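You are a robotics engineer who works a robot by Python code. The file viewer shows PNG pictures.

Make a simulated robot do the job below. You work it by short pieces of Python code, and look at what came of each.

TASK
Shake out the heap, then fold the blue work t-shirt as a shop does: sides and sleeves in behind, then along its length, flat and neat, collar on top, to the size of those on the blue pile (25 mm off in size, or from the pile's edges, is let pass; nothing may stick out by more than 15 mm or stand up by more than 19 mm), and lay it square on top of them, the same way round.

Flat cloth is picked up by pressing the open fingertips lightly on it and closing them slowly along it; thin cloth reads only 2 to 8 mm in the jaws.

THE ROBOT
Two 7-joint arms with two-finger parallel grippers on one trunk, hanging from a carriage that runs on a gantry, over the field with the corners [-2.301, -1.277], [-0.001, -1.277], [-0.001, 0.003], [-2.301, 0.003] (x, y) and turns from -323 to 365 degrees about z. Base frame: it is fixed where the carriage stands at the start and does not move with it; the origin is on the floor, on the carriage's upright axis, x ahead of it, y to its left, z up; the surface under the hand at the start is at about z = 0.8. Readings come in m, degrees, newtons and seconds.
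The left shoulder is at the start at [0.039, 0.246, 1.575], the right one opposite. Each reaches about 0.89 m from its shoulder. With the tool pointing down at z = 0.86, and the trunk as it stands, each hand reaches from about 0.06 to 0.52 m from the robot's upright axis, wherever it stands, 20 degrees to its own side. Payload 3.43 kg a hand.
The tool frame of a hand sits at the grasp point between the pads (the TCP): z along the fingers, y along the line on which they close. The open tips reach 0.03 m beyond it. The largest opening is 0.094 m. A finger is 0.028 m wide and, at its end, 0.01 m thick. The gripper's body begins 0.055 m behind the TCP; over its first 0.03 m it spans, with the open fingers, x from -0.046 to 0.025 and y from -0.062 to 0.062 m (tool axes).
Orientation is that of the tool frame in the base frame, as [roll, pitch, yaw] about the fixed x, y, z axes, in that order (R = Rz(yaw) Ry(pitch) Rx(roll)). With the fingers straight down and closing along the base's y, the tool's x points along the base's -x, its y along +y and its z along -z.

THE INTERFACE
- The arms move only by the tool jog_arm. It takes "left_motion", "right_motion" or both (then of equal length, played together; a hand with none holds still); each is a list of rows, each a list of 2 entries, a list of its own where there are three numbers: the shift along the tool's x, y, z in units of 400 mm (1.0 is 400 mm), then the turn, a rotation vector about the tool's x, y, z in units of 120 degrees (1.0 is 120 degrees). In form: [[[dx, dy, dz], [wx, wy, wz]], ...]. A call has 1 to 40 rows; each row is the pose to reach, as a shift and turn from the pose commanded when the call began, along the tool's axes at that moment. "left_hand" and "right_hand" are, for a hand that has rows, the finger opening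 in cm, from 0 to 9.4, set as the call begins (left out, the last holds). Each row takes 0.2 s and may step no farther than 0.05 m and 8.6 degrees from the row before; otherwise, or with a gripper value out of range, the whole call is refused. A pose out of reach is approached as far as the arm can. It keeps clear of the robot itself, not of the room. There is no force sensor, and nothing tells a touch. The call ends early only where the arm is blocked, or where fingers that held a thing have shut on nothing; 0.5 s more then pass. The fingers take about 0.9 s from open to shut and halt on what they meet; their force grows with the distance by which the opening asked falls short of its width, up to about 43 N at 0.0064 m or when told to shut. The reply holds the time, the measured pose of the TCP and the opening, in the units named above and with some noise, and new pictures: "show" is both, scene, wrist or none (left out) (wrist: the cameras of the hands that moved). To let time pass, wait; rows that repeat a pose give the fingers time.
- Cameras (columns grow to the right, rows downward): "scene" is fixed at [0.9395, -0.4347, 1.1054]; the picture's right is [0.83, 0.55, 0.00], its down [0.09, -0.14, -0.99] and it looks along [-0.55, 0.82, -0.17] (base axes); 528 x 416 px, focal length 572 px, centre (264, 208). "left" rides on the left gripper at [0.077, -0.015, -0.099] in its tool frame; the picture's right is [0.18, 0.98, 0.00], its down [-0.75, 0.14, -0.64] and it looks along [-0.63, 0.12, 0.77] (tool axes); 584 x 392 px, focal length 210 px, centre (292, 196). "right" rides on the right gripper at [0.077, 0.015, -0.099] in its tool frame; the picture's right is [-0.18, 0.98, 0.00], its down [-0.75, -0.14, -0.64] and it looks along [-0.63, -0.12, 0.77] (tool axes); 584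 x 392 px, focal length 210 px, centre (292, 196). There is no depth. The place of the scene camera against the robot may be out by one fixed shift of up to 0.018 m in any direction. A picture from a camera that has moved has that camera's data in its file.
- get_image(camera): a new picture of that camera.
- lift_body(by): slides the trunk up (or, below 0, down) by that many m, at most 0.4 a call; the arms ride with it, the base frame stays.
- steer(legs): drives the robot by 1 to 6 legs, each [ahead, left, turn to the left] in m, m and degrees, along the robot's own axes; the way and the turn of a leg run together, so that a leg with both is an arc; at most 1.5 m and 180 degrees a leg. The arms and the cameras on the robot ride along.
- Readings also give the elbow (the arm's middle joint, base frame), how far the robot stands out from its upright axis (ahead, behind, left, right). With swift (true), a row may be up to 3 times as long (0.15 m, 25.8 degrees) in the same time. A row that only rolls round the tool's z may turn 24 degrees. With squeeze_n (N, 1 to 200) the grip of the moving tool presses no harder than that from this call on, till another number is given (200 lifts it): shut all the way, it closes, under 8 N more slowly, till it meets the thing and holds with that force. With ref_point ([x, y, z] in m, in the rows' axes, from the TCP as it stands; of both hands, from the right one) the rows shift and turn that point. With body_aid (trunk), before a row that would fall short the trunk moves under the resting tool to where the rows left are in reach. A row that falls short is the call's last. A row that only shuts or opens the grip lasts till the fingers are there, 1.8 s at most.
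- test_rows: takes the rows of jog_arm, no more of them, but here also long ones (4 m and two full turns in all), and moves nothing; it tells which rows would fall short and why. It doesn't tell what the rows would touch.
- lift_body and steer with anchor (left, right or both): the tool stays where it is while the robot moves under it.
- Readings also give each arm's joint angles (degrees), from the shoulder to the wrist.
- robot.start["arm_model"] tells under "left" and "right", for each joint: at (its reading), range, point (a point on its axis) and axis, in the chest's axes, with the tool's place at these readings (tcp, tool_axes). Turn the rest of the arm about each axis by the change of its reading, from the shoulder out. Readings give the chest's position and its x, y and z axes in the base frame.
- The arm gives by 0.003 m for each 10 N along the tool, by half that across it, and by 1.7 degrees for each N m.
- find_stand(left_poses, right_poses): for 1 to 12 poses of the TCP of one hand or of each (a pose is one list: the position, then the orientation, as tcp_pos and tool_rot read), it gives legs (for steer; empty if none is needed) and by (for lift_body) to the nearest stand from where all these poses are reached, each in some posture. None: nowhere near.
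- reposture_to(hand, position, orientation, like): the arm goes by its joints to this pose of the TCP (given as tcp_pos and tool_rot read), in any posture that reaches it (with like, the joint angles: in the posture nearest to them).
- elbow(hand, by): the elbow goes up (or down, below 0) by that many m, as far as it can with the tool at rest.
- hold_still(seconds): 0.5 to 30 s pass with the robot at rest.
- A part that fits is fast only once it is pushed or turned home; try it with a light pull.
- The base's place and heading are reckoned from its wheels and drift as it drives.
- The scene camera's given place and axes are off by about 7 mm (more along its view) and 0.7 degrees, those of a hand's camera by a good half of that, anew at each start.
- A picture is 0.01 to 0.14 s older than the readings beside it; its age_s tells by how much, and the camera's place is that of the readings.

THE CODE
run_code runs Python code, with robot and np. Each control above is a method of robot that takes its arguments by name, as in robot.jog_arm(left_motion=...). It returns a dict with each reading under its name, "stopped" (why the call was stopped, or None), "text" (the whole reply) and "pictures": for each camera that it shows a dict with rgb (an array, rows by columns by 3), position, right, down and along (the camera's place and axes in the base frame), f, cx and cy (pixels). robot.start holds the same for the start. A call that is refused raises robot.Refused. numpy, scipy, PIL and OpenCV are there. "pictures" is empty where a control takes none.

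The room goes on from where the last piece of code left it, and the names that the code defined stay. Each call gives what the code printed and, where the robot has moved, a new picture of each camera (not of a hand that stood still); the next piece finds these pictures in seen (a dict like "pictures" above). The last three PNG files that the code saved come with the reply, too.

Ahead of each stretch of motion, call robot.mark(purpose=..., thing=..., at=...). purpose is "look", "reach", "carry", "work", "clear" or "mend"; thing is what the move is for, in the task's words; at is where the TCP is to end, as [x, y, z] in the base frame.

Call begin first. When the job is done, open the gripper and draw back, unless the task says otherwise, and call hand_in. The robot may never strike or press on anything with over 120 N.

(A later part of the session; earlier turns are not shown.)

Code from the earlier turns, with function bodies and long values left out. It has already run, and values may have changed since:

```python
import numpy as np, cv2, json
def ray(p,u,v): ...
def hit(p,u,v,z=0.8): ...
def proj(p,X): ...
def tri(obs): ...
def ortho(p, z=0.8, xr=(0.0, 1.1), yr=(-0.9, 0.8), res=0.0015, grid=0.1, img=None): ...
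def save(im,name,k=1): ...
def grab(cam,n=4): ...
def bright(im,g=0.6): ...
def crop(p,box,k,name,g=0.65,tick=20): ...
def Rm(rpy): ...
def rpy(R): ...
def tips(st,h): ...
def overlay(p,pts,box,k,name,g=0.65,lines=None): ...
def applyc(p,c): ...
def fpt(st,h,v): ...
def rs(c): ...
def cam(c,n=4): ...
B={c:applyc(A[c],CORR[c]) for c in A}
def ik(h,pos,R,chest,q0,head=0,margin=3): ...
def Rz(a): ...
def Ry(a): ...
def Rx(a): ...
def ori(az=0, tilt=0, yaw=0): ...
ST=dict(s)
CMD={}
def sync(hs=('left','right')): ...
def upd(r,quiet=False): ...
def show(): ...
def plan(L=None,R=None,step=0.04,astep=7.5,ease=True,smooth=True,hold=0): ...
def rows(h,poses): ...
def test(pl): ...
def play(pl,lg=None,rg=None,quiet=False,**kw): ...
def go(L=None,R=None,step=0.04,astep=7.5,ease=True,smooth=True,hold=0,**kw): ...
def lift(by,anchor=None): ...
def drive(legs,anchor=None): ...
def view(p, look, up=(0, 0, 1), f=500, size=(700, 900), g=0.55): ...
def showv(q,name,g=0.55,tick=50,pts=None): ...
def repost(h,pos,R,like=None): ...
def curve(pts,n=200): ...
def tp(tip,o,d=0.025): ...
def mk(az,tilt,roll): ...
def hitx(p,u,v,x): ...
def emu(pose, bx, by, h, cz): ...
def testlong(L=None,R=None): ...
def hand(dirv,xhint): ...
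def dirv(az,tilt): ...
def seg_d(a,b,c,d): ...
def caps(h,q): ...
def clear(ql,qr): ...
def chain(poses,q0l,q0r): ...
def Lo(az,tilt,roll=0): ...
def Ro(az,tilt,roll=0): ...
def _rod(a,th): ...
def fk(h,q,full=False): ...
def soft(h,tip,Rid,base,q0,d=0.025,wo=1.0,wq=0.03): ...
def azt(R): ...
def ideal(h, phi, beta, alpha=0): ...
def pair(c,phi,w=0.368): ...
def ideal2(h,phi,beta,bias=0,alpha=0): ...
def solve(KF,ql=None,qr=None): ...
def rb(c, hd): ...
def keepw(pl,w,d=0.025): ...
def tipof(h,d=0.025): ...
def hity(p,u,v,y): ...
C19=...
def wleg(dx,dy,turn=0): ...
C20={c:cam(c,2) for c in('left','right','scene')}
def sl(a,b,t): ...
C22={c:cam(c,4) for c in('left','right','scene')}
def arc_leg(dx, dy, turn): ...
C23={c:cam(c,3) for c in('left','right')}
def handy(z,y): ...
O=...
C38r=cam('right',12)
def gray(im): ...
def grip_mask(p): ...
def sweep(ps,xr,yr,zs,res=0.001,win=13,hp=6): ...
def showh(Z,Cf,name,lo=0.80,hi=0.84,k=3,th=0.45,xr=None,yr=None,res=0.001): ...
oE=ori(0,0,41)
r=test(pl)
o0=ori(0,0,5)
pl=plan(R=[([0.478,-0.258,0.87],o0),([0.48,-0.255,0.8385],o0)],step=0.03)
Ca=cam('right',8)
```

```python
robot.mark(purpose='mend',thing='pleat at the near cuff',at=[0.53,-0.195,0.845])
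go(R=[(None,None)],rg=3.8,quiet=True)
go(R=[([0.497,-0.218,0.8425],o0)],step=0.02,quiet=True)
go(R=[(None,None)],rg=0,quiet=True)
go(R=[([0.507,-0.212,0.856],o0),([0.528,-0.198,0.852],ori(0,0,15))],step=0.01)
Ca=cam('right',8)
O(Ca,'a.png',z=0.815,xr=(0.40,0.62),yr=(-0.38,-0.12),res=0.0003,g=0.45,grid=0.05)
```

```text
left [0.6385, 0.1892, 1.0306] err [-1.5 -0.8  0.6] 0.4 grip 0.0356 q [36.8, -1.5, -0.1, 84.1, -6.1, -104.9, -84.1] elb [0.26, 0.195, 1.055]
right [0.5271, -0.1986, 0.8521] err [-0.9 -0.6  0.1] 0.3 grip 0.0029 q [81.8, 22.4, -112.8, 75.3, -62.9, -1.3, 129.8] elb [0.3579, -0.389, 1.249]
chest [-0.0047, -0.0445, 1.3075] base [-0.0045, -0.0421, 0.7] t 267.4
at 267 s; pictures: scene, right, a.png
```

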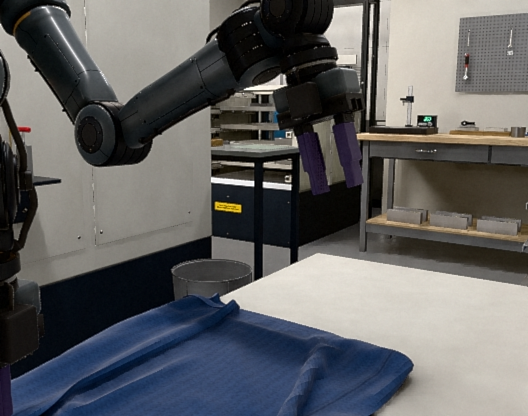

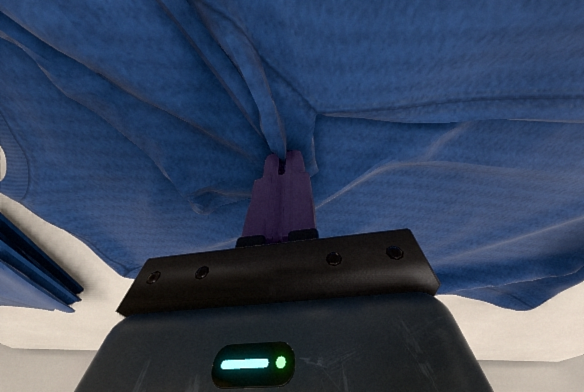

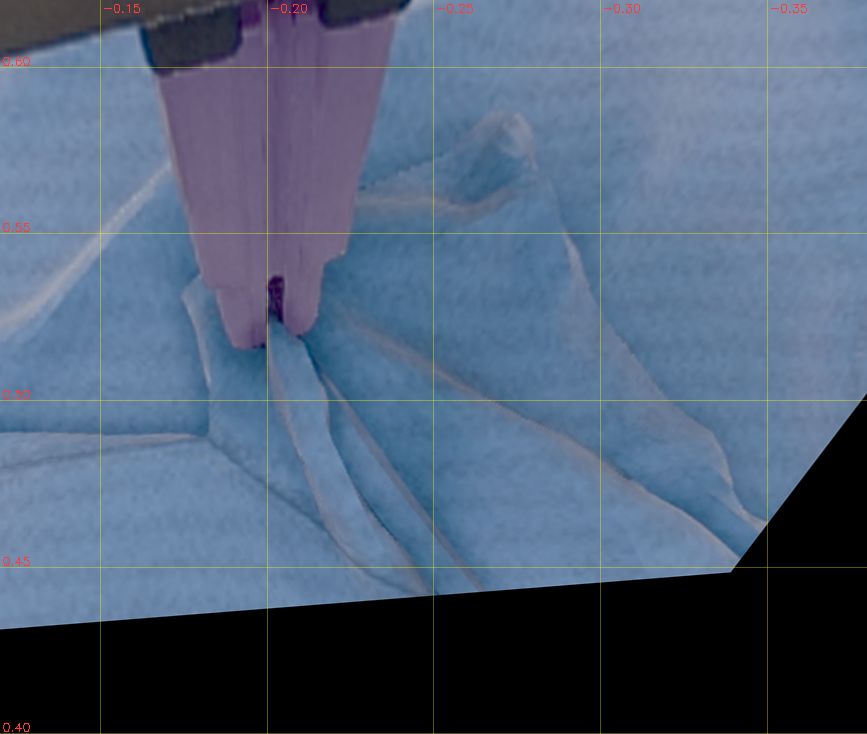

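```python
go(R=[([0.524,-0.197,0.839],ori(0,0,15))],step=0.012,quiet=True)
robot.mark(purpose='reach',thing='far side of the t-shirt: hem corner and sleeve',at=[0.80,-0.27,0.84])
pl=plan(R=[([0.522,-0.20,0.88],ori(0,0,13)),([0.47,-0.25,0.97],ori(0,0,5))],step=0.035);pl={'right':[CMD['right']]*4+pl['right']}
play(pl,rg=4.5,quiet=True)
Ca=cam('right',8)
pl=plan(R=[([0.55,-0.33,0.99],ori(0,8,0))],step=0.035);play(pl)
Cb=cam('right',8)
xr,yr=(0.38,0.88),(-0.44,-0.04)
Z,Cf=sweep([Ca,Cb],xr,yr,np.arange(0.796,0.845,0.001));showh(Z,Cf,'a.png',k=2)
O(Ca,'b.png',z=0.812,xr=xr,yr=yr,res=0.0005,g=0.45);O(Cb,'c.png',z=0.808,xr=xr,yr=yr,res=0.0005,g=0.45)
```

```text
left [0.6384, 0.1893, 1.0305] err [-1.6 -0.7  0.5] 0.3 grip 0.0356 q [36.6, -1.5, -0.1, 84.0, -6.1, -104.6, -84.0] elb [0.26, 0.196, 1.056]
right [0.5483, -0.3305, 0.99] err [-1.7 -0.5  0. ] 0.2 grip 0.0451 q [96.6, 45.1, -110.0, 91.8, -69.1, -1.8, 137.1] elb [0.3, -0.507, 1.329]
chest [-0.0048, -0.0444, 1.3097] base [-0.0045, -0.0421, 0.7] t 272.9
at 273 s; pictures: scene, right, a.png, b.png, c.png
```

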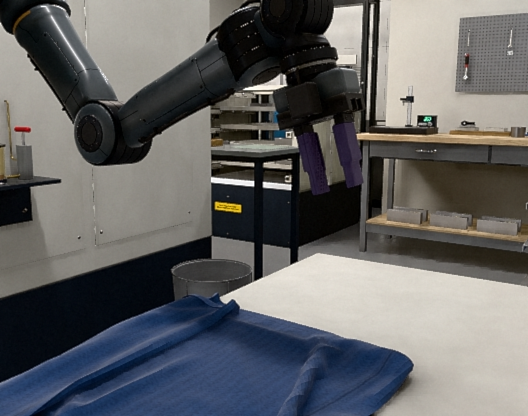

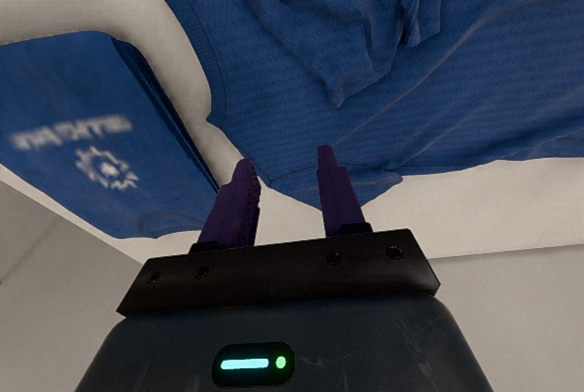

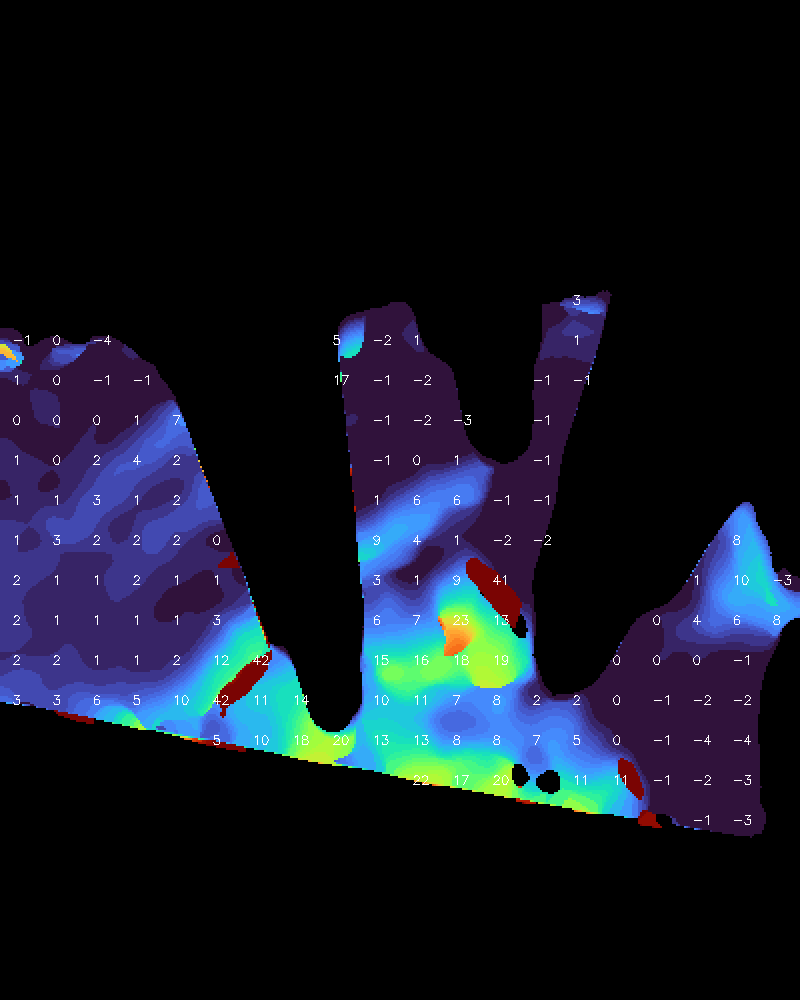

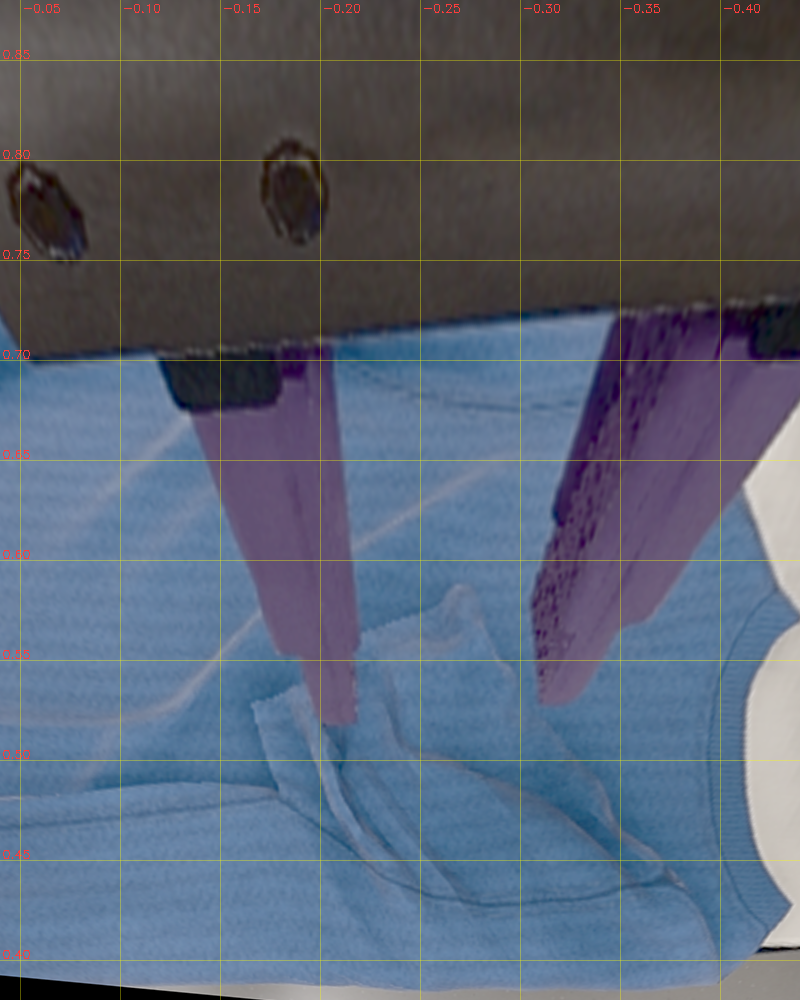

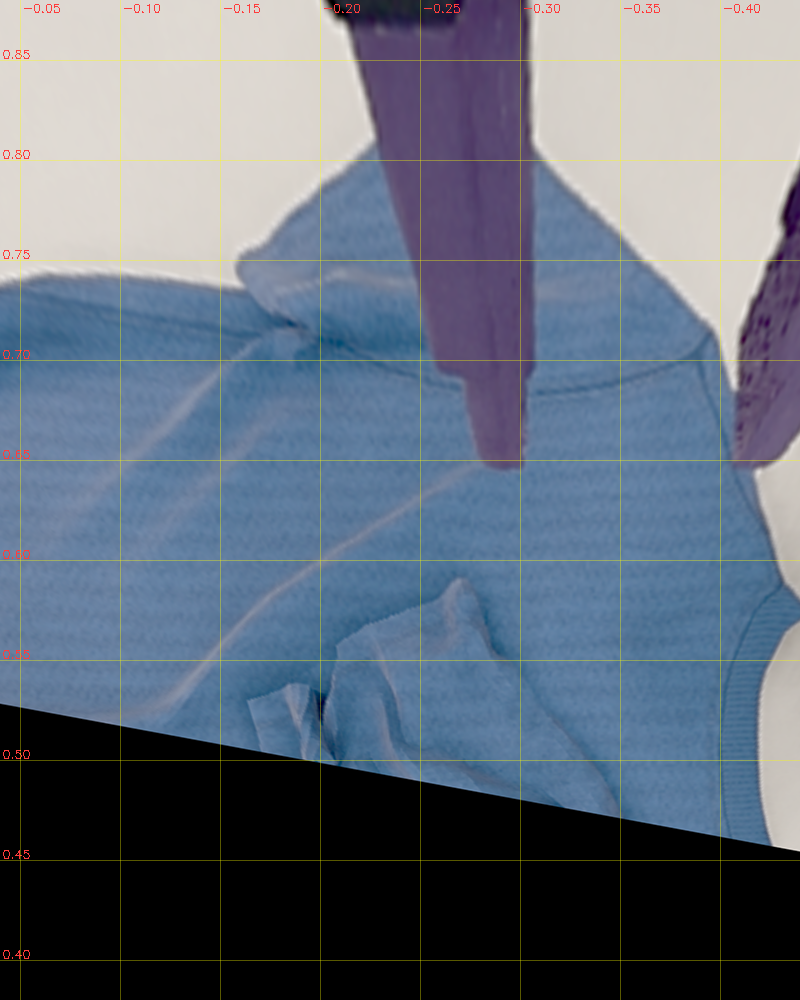

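```python
xr,yr=(0.42,0.86),(-0.82,-0.44)
ims=[ortho(p,0.824,xr,yr,0.0008,0.05,img=bright(p['rgb'],0.6)) for p in(C22['right'],C38r,Cb,Ca)]
save(np.vstack([np.hstack(ims[:2]),np.hstack(ims[2:])]),'a.png')
ims=[ortho(p,0.824,(0.66,0.88),yr,0.0008,0.05,img=bright(p['rgb'],0.6)) for p in(C20['left'],C23['left'],C19['left'],B['right'])]
save(np.vstack([np.hstack(ims[:2]),np.hstack(ims[2:])]),'b.png')
```

```text
at 273 s; pictures: a.png, b.png
```

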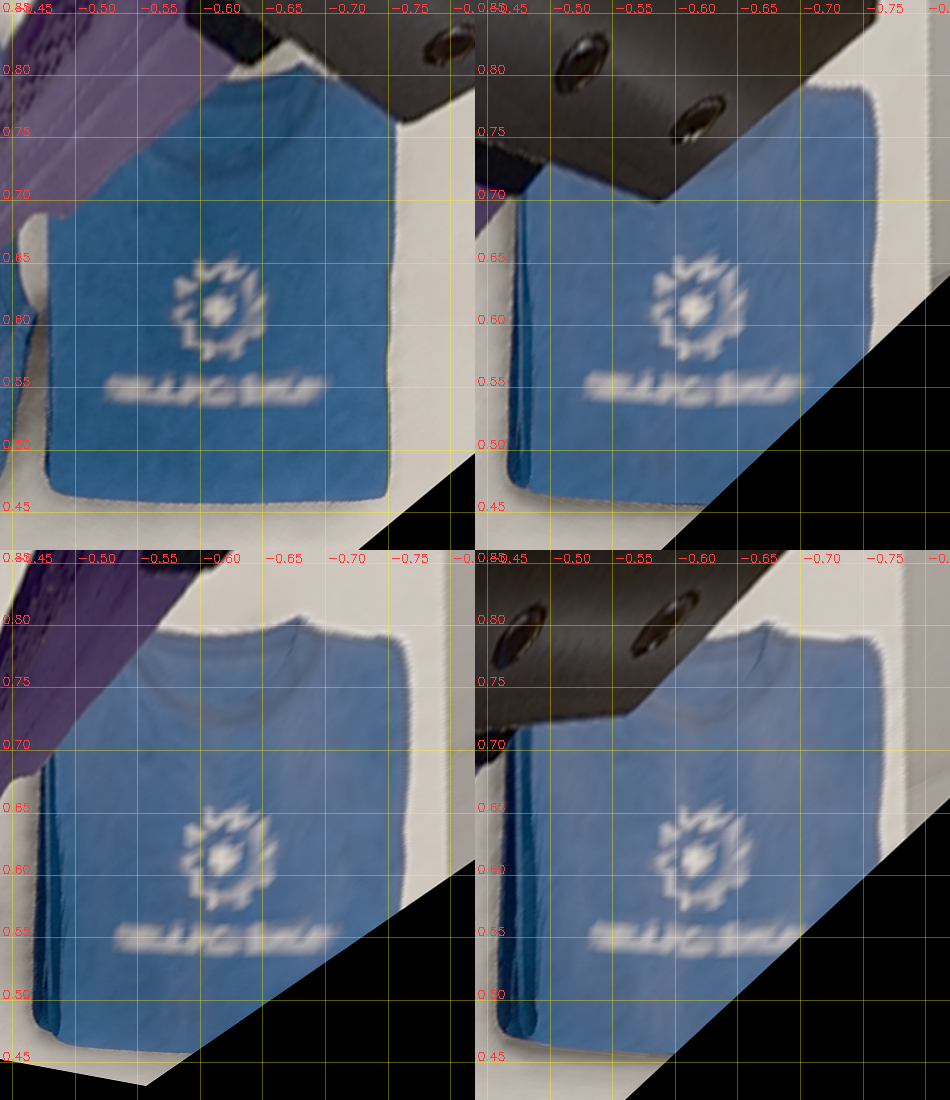

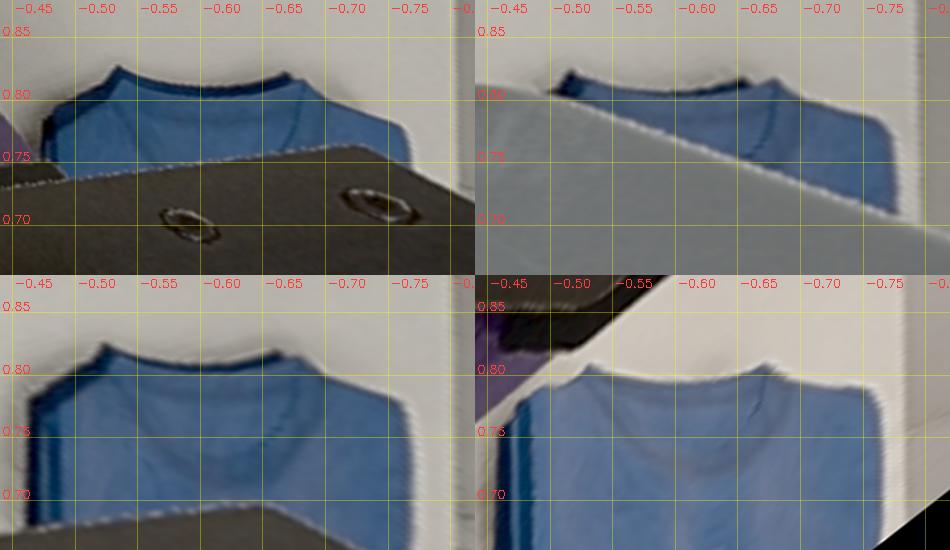

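```python
CZ=1.17;b=ST['robot x, y, heading'];bb=(b[0],b[1],b[2],CZ)
oFR=mk(27,42,0);oFL=ori(0,8,-90)
def T3(tip,o): return tp(tip,o,0.03)
Lp=[T3([0.725,0.15,0.86],oFL),T3([0.732,0.15,0.804],oFL),T3([0.745,0.165,0.83],ori(0,12,-90)),T3([0.70,0.18,0.885],ori(0,12,-90)),T3([0.63,0.19,0.875],ori(0,8,-90)),T3([0.585,0.19,0.82],ori(0,2,-90))]
Rp=[T3([0.80,-0.285,0.86],oFR),T3([0.817,-0.277,0.812],oFR),T3([0.828,-0.277,0.84],mk(27,44,-5)),T3([0.72,-0.277,0.975],ori(20,35,80)),T3([0.55,-0.277,0.95],ori(30,22,125)),T3([0.47,-0.277,0.835],ori(40,10,150))]
print(testlong([emu(a,*bb) for a in Lp],[emu(a,*bb) for a in Rp]))
chain([(a,c,bb) for a,c in zip(Lp,Rp)],ST['left_joint angles'],ST['right_joint angles'])
```

```text
left hand would fall short: row 6 (row 6: joint 6 at its end (1 is at the shoulder); short by 0.007 m and 1.0 degrees; another posture of the arm reaches the last pose; with body_aid the robot looks for a place from which the rows are in reach)
L [ 59.  -4.  -3.  45.  -3. -96. -82.] 0 0 [0.34 0.18 1.02] | R [  91.   29. -115.   52.  -27.   12.  100.] 0 0 [ 0.35 -0.43  1.16] | clr 0.361
L [ 60.  -4.  -3.  34.  -3. -86. -83.] 0 0 [0.34 0.18 1.03] | R [  84.   22. -116.   37.  -23.   17.   99.] 0 0 [ 0.36 -0.38  1.12] | clr 0.354
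L [ 59.  -3.  -3.  40.  -4. -87. -83.] 0 0 [0.34 0.19 1.02] | R [  86.   22. -118.   38.  -22.   18.   96.] 0 0 [ 0.36 -0.38  1.13] | clr 0.37
L [  50.   -2.   -1.   64.   -5. -103.  -84.] 0 0 [0.31 0.19 0.98] | R [ 119.   34. -133.   81.  -36.   10.   64.] 0 0 [ 0.31 -0.45  1.29] | clr 0.37
L [  40.   -1.   -2.   81.    0. -112.  -88.] 4 1 [0.27 0.2  0.93] | R [ 134.   42. -143.  111.  -42.   11.   30.] 0 0 [ 0.25 -0.5   1.34] | clr 0.386
L [  32.   -1.   -2.   85.    0. -112.  -88.] 8 3 [0.24 0.2  0.9 ] | R [ 123.   40. -144.  115.  -43.    5.    8.] 0 0 [ 0.28 -0.49  1.29] | clr 0.382
at 273 s; pictures: scene
```

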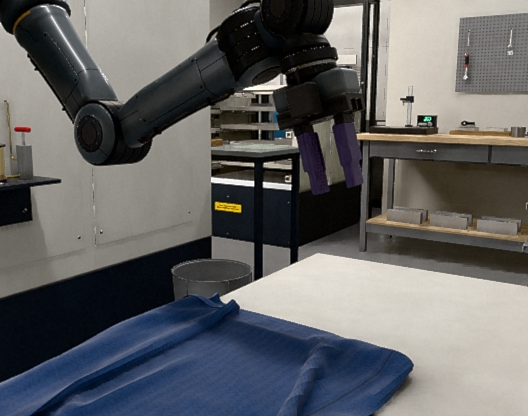

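```python
dz=0.11;oFL=ori(0,8,-90)
pl=plan(L=[T3([0.715,0.16,0.87+dz],oFL)],R=[T3([0.785,-0.29,0.87+dz],oFR)],step=0.04);r=test(pl)
if 'every row' in r['text']:
    play(pl,lg=3.5,rg=3.2,quiet=True)
    Ca={c:cam(c,6) for c in('left','right')}
    lift(-dz)
    C40={c:cam(c,6) for c in('left','right','scene')}
    O(C40['left'],'a.png',z=0.812,xr=(0.58,0.82),yr=(0.0,0.26),res=0.0003,g=0.45)
    O(C40['right'],'b.png',z=0.804,xr=(0.72,0.92),yr=(-0.40,-0.14),res=0.0003,g=0.45)
    Z,Cf=sweep([Ca['left'],C40['left'],C40['scene']],(0.58,0.82),(0.0,0.26),np.arange(0.796,0.845,0.001));showh(Z,Cf,'c.png',k=3,th=0.3)
```

```text
7 rows: every row is in reach
left [0.7095, 0.1596, 0.9013] err [0. 0. 0.] 0.0 grip 0.0356 q [54.4, -3.1, -2.1, 50.5, -5.1, -96.8, -81.9] elb [0.326, 0.186, 1.026]
right [0.7659, -0.299, 0.8947] err [0. 0. 0.] 0.0 grip 0.0319 q [88.8, 33.0, -112.0, 57.1, -27.4, 8.3, 97.2] elb [0.339, -0.447, 1.179]
chest [-0.0044, -0.0444, 1.1971] base [-0.0045, -0.0421, 0.7] t 276.8
at 277 s; pictures: scene, right, left, a.png, b.png, c.png
```

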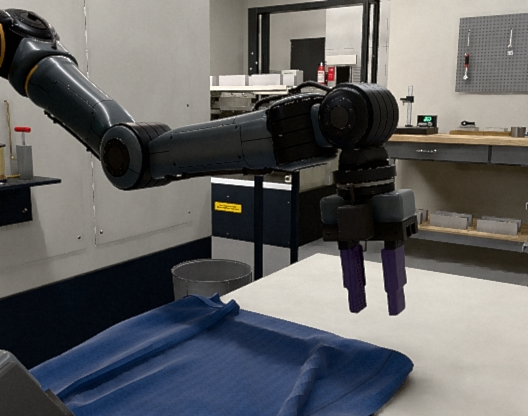

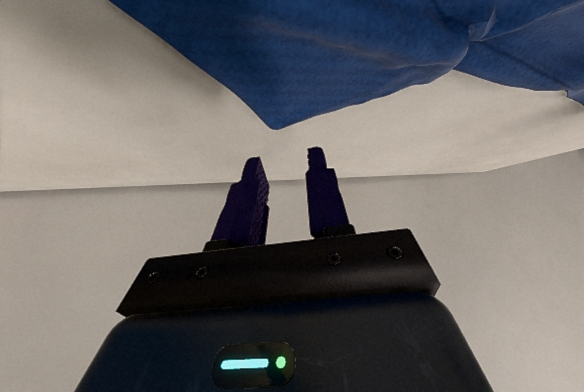

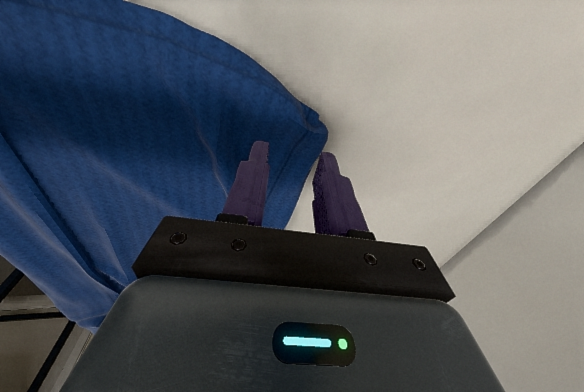

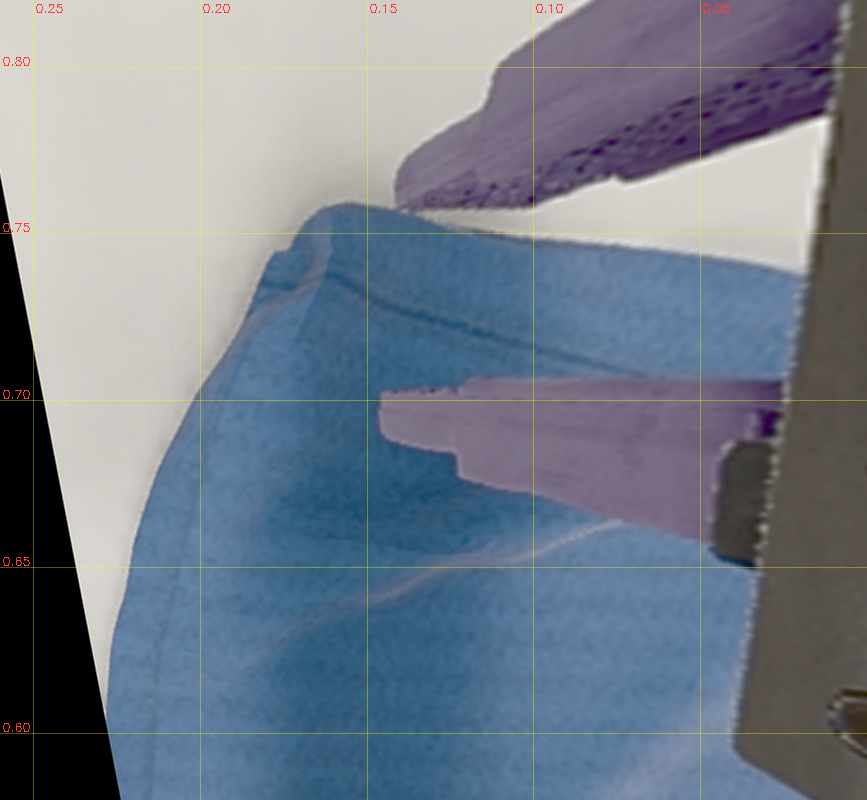

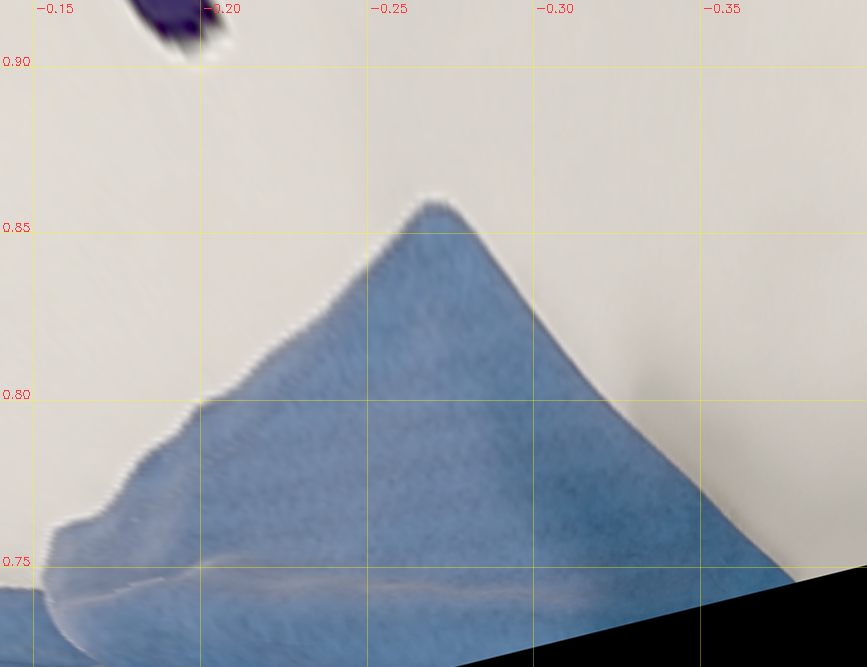

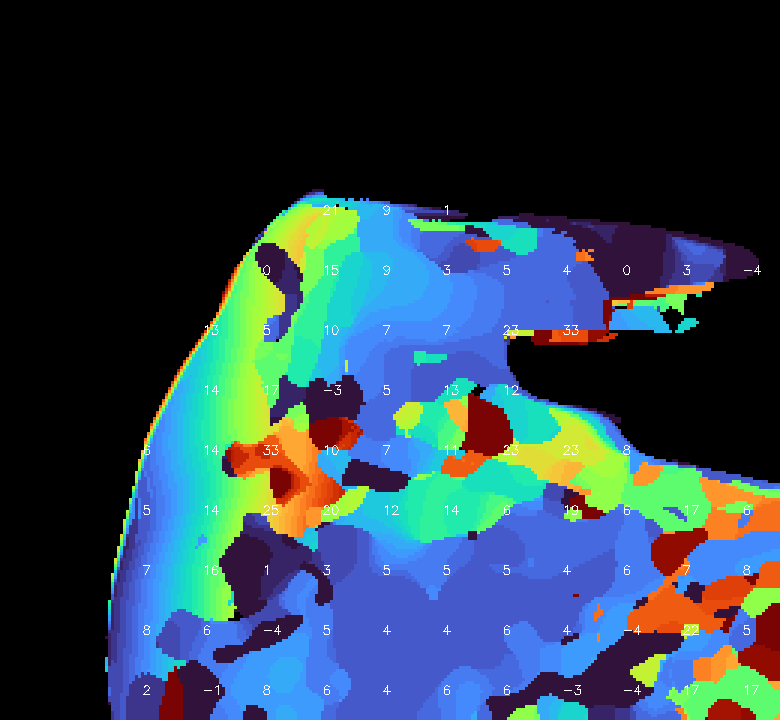

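```python
pl=plan(L=[T3([0.730,0.151,0.835],oFL),T3([0.733,0.150,0.806],oFL)],R=[T3([0.817,-0.279,0.84],oFR),T3([0.823,-0.276,0.8115],oFR)],step=0.02);r=test(pl)
if 'every row' in r['text']:
    play(pl)
    Ca={c:cam(c,2) for c in('left','right')}
    go(L=[(None,None)],R=[(None,None)],lg=0,rg=0)
    Cb={c:cam(c,2) for c in('left','right')}
    save(np.vstack([np.hstack([bright(C[c]['rgb'][60:240,170:420],0.5) for c in('left','right')]) for C in(Ca,Cb)]),'a.png',2.4)
```

```text
5 rows: every row is in reach
left [0.7293, 0.1502, 0.8369] err [0.5 0.2 1.2] 0.1 grip 0.0345 q [60.6, -3.7, -3.6, 28.9, -4.2, -81.6, -81.3] elb [0.343, 0.182, 1.059]
right [0.8053, -0.2854, 0.8336] err [ 0.2 -0.3 -0.2] 0.4 grip 0.0319 q [78.4, 14.9, -113.7, 23.3, -23.4, 22.0, 94.8] elb [0.364, -0.346, 1.117]
chest [-0.0041, -0.0443, 1.1971] base [-0.0045, -0.042, 0.7] t 278.4
left [0.7284, 0.1501, 0.8361] err [-0.4  0.1  0.4] 0.3 grip 0.0024 q [60.2, -3.6, -3.9, 29.5, -4.2, -81.8, -81.2] elb [0.3421, 0.182, 1.056]
right [0.805, -0.2855, 0.8335] err [-0.1 -0.4 -0.3] 0.3 grip 0.0042 q [78.4, 15.5, -113.2, 24.3, -23.2, 21.3, 94.6] elb [0.363, -0.349, 1.118]
chest [-0.0042, -0.0445, 1.1971] base [-0.0045, -0.0421, 0.7] t 283.6
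at 284 s; pictures: scene, right, left, a.png
```

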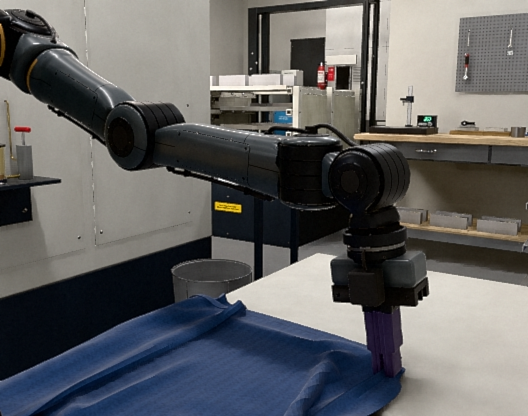

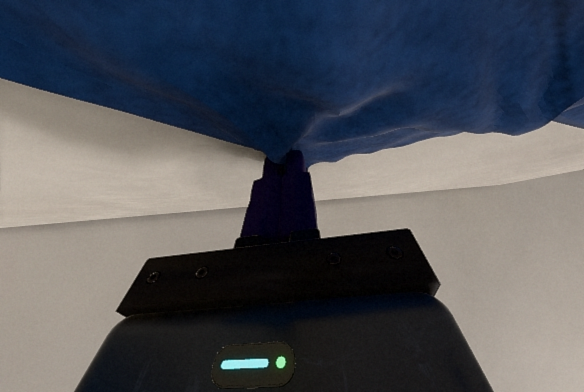

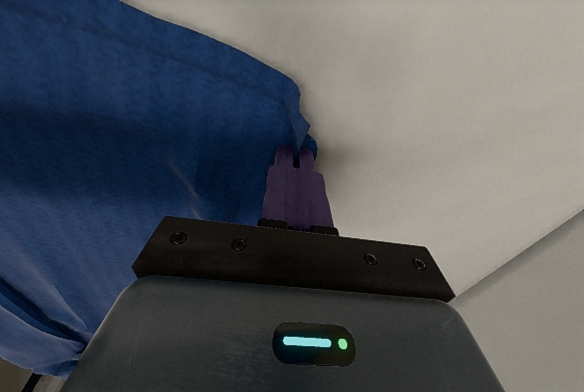

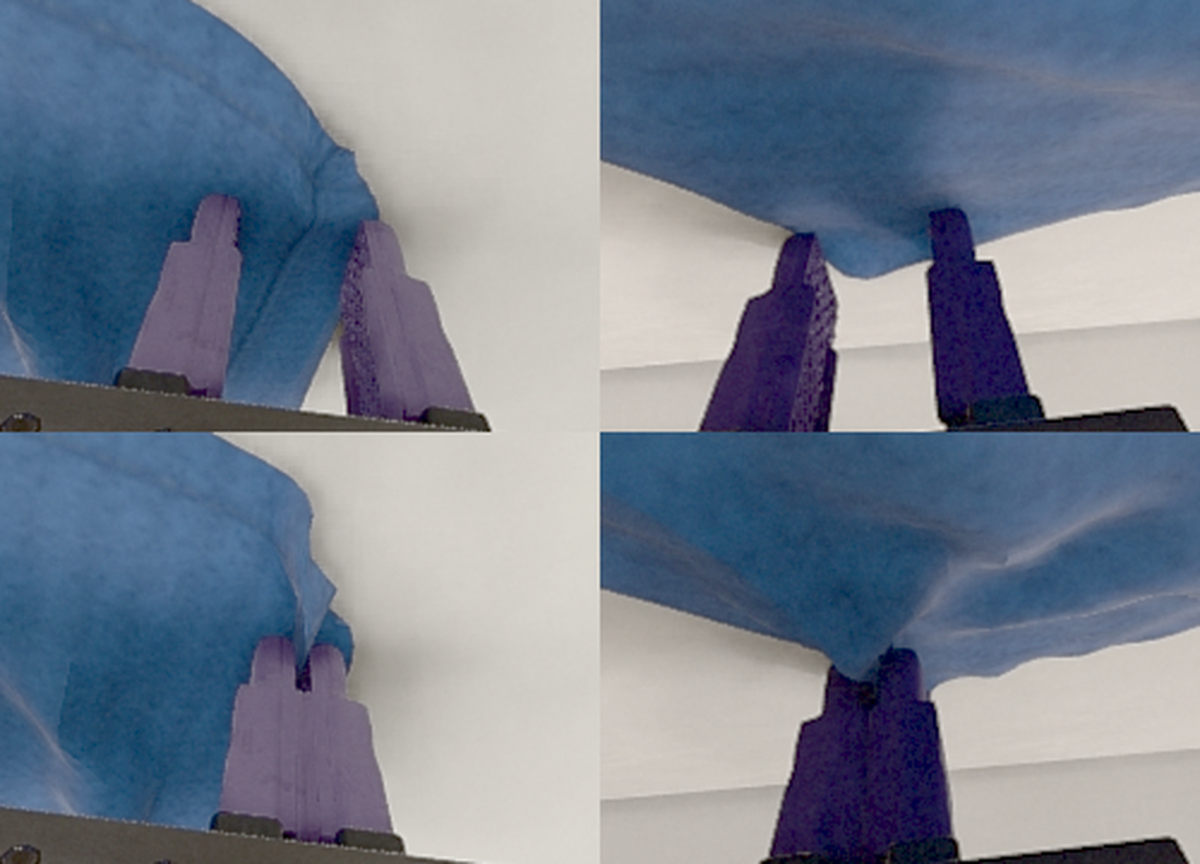

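```python
show()
```

```text
left [0.7284, 0.1501, 0.8361] err [-0.4  0.1  0.4] 0.3 grip 0.0024 q [60.2, -3.6, -3.9, 29.5, -4.2, -81.8, -81.2] elb [0.3421, 0.182, 1.056]
right [0.805, -0.2855, 0.8335] err [-0.1 -0.4 -0.3] 0.3 grip 0.0042 q [78.4, 15.5, -113.2, 24.3, -23.2, 21.3, 94.6] elb [0.363, -0.349, 1.118]
chest [-0.0042, -0.0445, 1.1971] base [-0.0045, -0.0421, 0.7] t 283.6
at 284 s; pictures: none, as the robot has not moved
```

```python
pl_=cam('left');pr_=cam('right');ps_=cam('scene')
save(bright(pl_['rgb'],0.55),'a.png');save(bright(pr_['rgb'],0.55),'b.png');save(cv2.resize(bright(ps_['rgb'],0.7),None,fx=2,fy=2),'c.png')
print(tipof('left'),tipof('right'))
```

```text
[0.73230413 0.15       0.81095134] [ 0.820019   -0.27751889  0.81521572]
at 284 s; pictures: a.png, b.png, c.png
```

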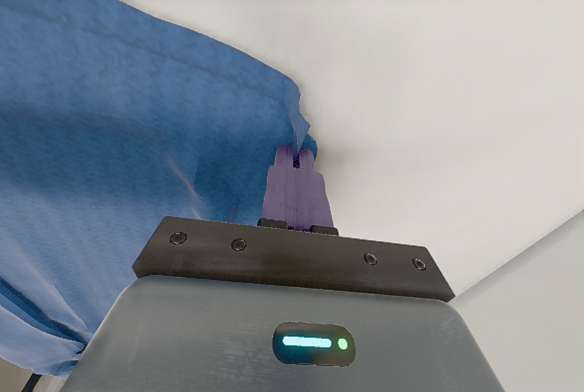

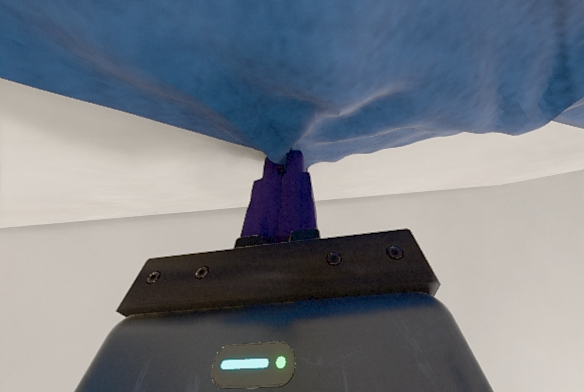

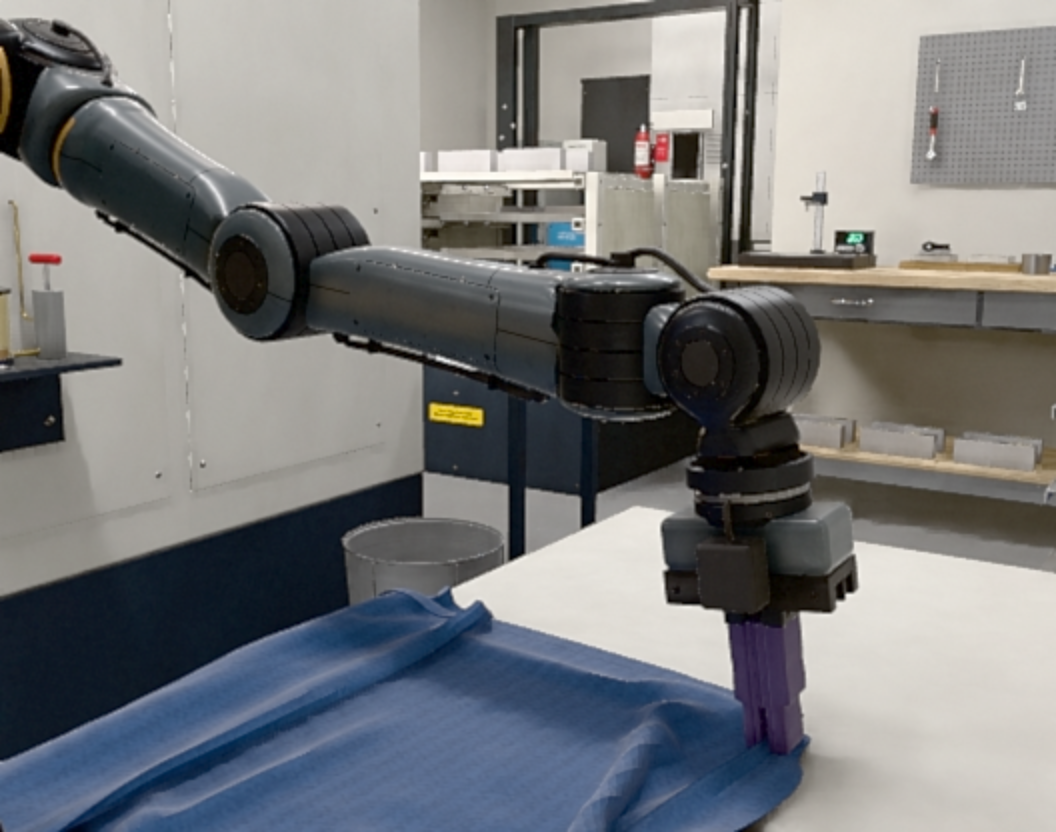

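```python
robot.mark(purpose='work',thing='blue work t-shirt: fold the far side and sleeve in',at=[0.47,-0.277,0.865])
L=[T3((0.745,0.165,0.83),ori(0,10,-90)),T3((0.715,0.18,0.875),ori(0,12,-90))]
R=[T3((0.826,-0.277,0.845),mk(27,44,-5)),T3((0.73,-0.277,0.96),ori(20,35,80))]
pl=plan(L,R,step=0.025,astep=6)
r=test(pl)
if 'every row' in r['text']:
    play(pl)
    pl_=cam('left');pr_=cam('right');ps_=cam('scene')
    save(bright(pl_['rgb'],0.55),'a.png');save(bright(pr_['rgb'],0.55),'b.png');save(cv2.resize(bright(ps_['rgb'],0.7),None,fx=2,fy=2),'c.png')
```

```text
11 rows: every row is in reach
left [0.7083, 0.1795, 0.9033] err [-0.5 -0.5 -1. ] 0.4 grip 0.0024 q [51.3, -1.6, -1.5, 56.4, -5.2, -96.0, -83.3] elb [0.317, 0.195, 1.009]
right [0.7136, -0.2834, 0.9835] err [-0.2 -0.5 -1.1] 0.1 grip 0.004 q [109.2, 34.9, -124.4, 76.7, -38.5, 5.2, 58.6] elb [0.322, -0.46, 1.276]
chest [-0.0047, -0.0445, 1.1966] base [-0.0045, -0.0421, 0.7] t 286.3
at 287 s; pictures: scene, right, left, a.png, b.png, c.png
```

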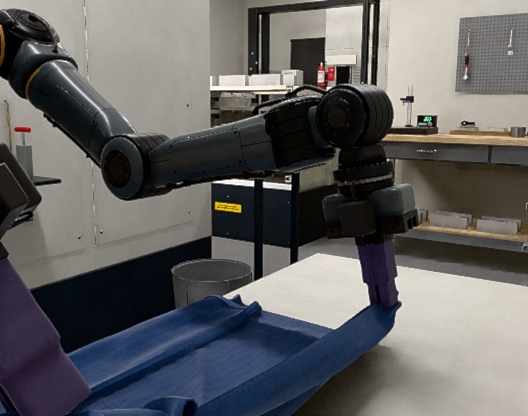

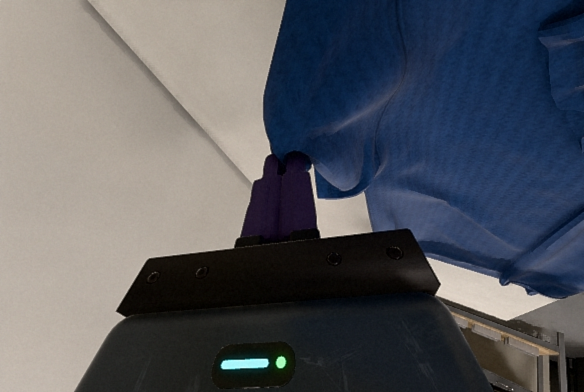

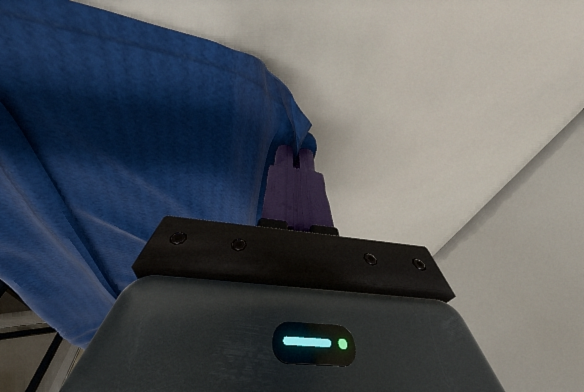

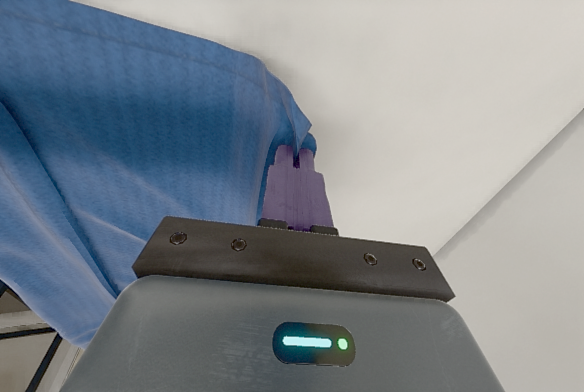

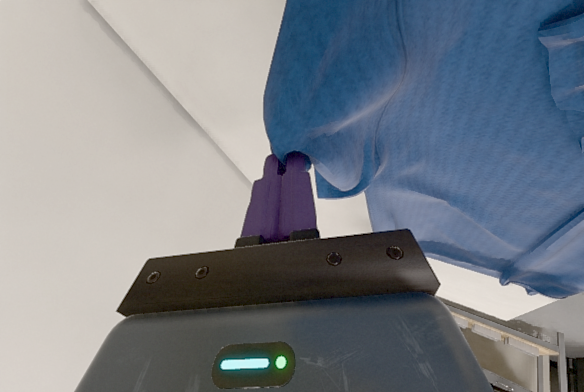

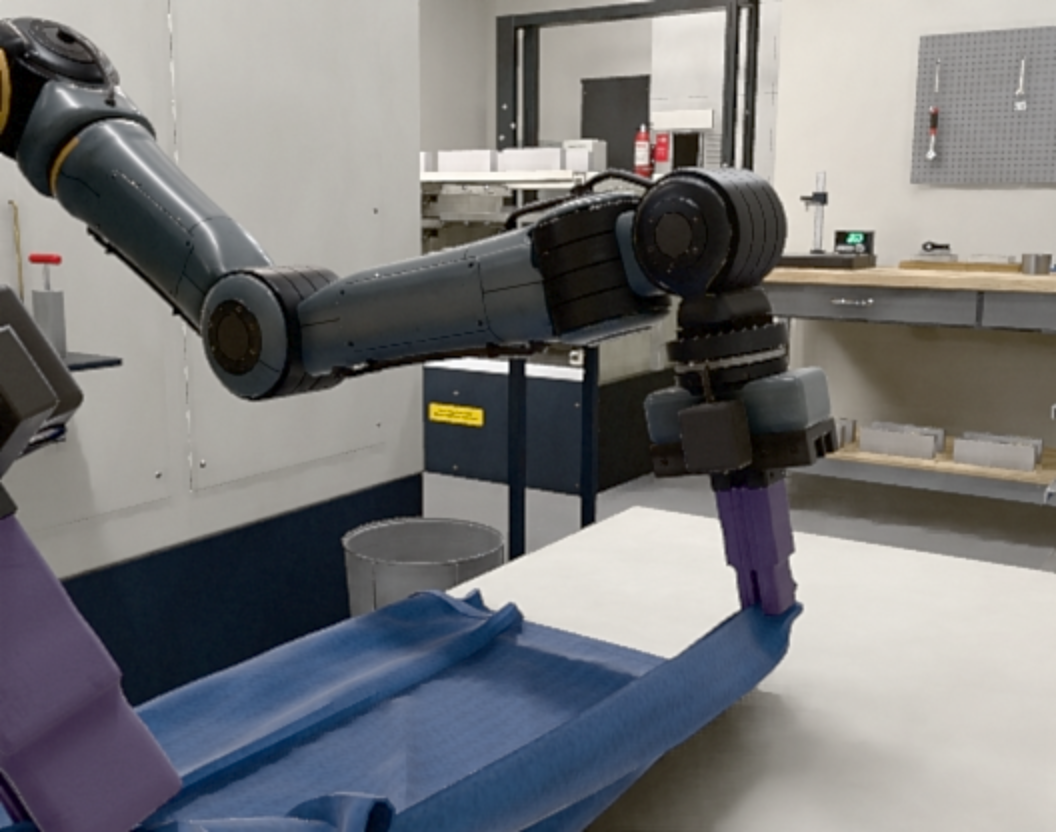

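```python
O(pl_,'a.png',xr=(0.3,0.85),yr=(-0.2,0.35),res=0.0007,z=0.806)
O(ps_,'b.png',xr=(0.3,0.85),yr=(-0.2,0.35),res=0.0007,z=0.806)
O(pr_,'c.png',xr=(0.3,0.9),yr=(-0.55,0.35),res=0.001,z=0.806)
```

```text
at 287 s; pictures: a.png, b.png, c.png
```

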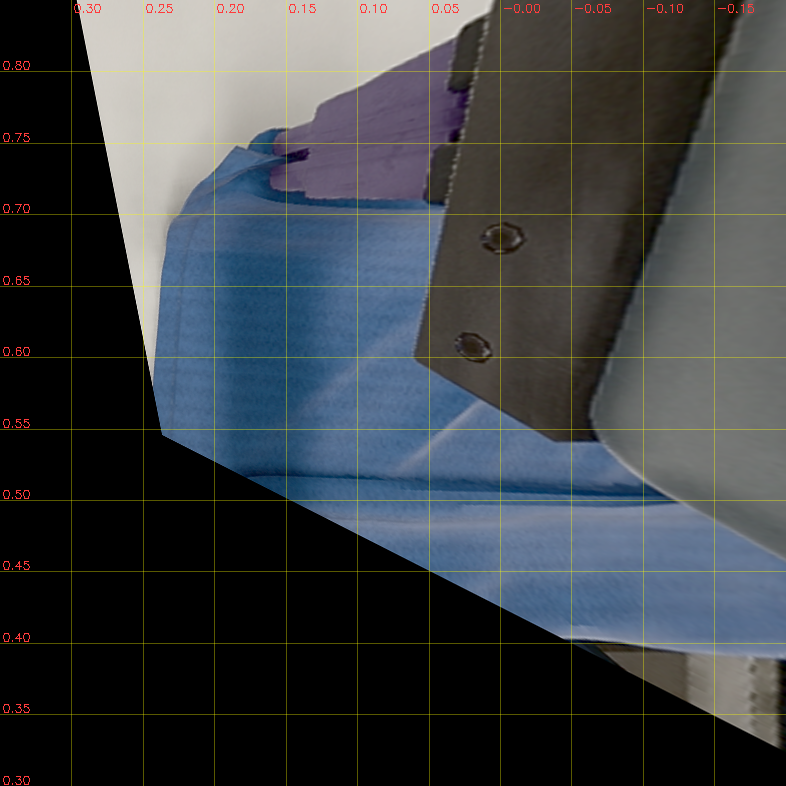

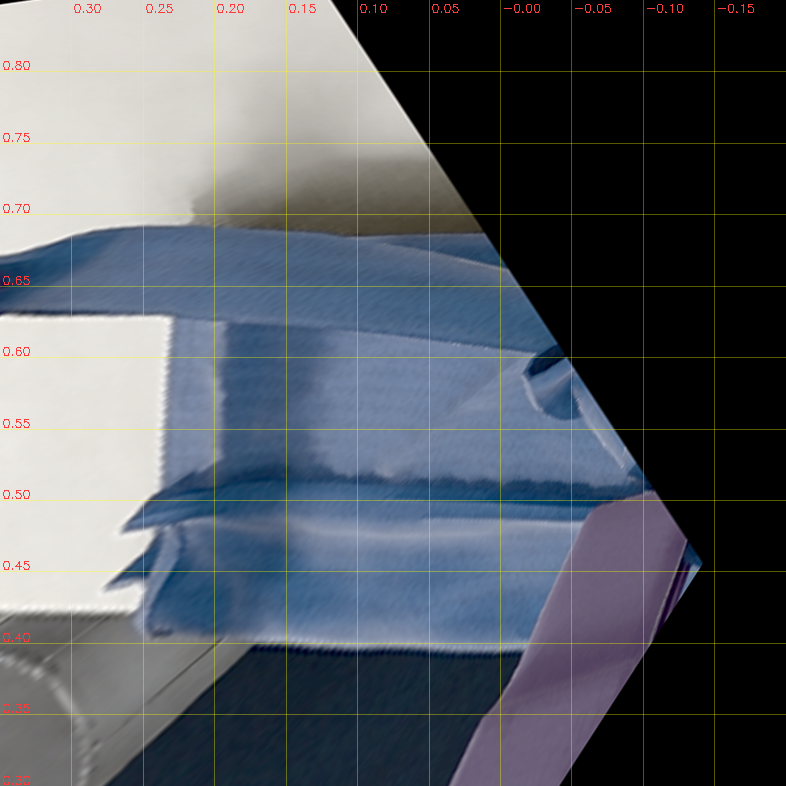

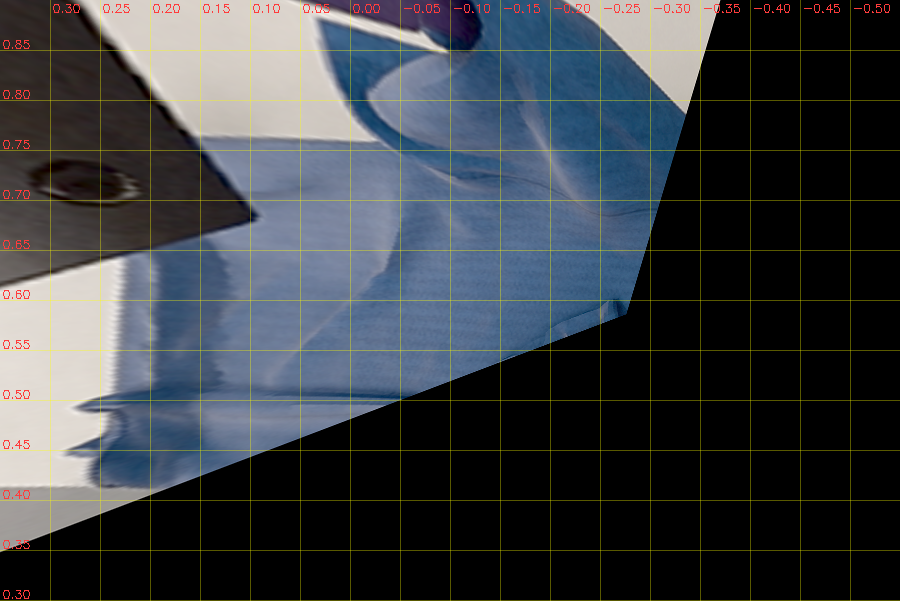

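```python
L=[T3((0.665,0.19,0.882),ori(0,13,-90)),T3((0.625,0.195,0.865),ori(0,12,-90)),T3((0.60,0.2,0.835),ori(0,8,-90))]
R=[T3((0.64,-0.277,0.975),ori(25,28,105)),T3((0.555,-0.277,0.94),ori(30,22,125)),T3((0.50,-0.277,0.865),ori(40,12,145))]
pl=plan(L,R,step=0.025,astep=6)
r=test(pl)
```

```text
13 rows: every row is in reach
at 287 s; pictures: scene
```

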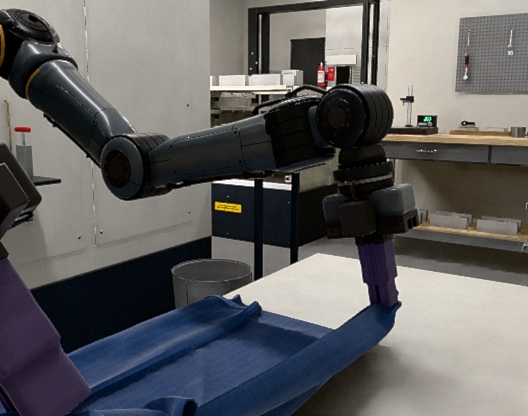

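```python
play(pl)
pl_=cam('left');pr_=cam('right');ps_=cam('scene')
O(pl_,'a.png',xr=(0.3,0.85),yr=(-0.3,0.35),res=0.0008,z=0.81)
O(ps_,'b.png',xr=(0.3,0.85),yr=(-0.2,0.35),res=0.0008,z=0.81)
O(pr_,'c.png',xr=(0.3,0.85),yr=(-0.55,0.35),res=0.001,z=0.81)
```

```text
left [0.595, 0.1993, 0.8638] err [-0.8 -0.7 -0.9] 0.1 grip 0.0024 q [30.4, -1.9, 2.2, 85.9, -7.7, -108.2, -84.6] elb [0.231, 0.195, 0.92]
right [0.4945, -0.2808, 0.8935] err [-0.7  0.2 -0.8] 0.4 grip 0.004 q [109.1, 47.2, -124.1, 108.7, -56.0, 2.1, 5.4] elb [0.282, -0.518, 1.262]
chest [-0.0048, -0.0445, 1.1968] base [-0.0045, -0.0421, 0.7] t 289.7
at 290 s; pictures: scene, right, left, a.png, b.png, c.png
```

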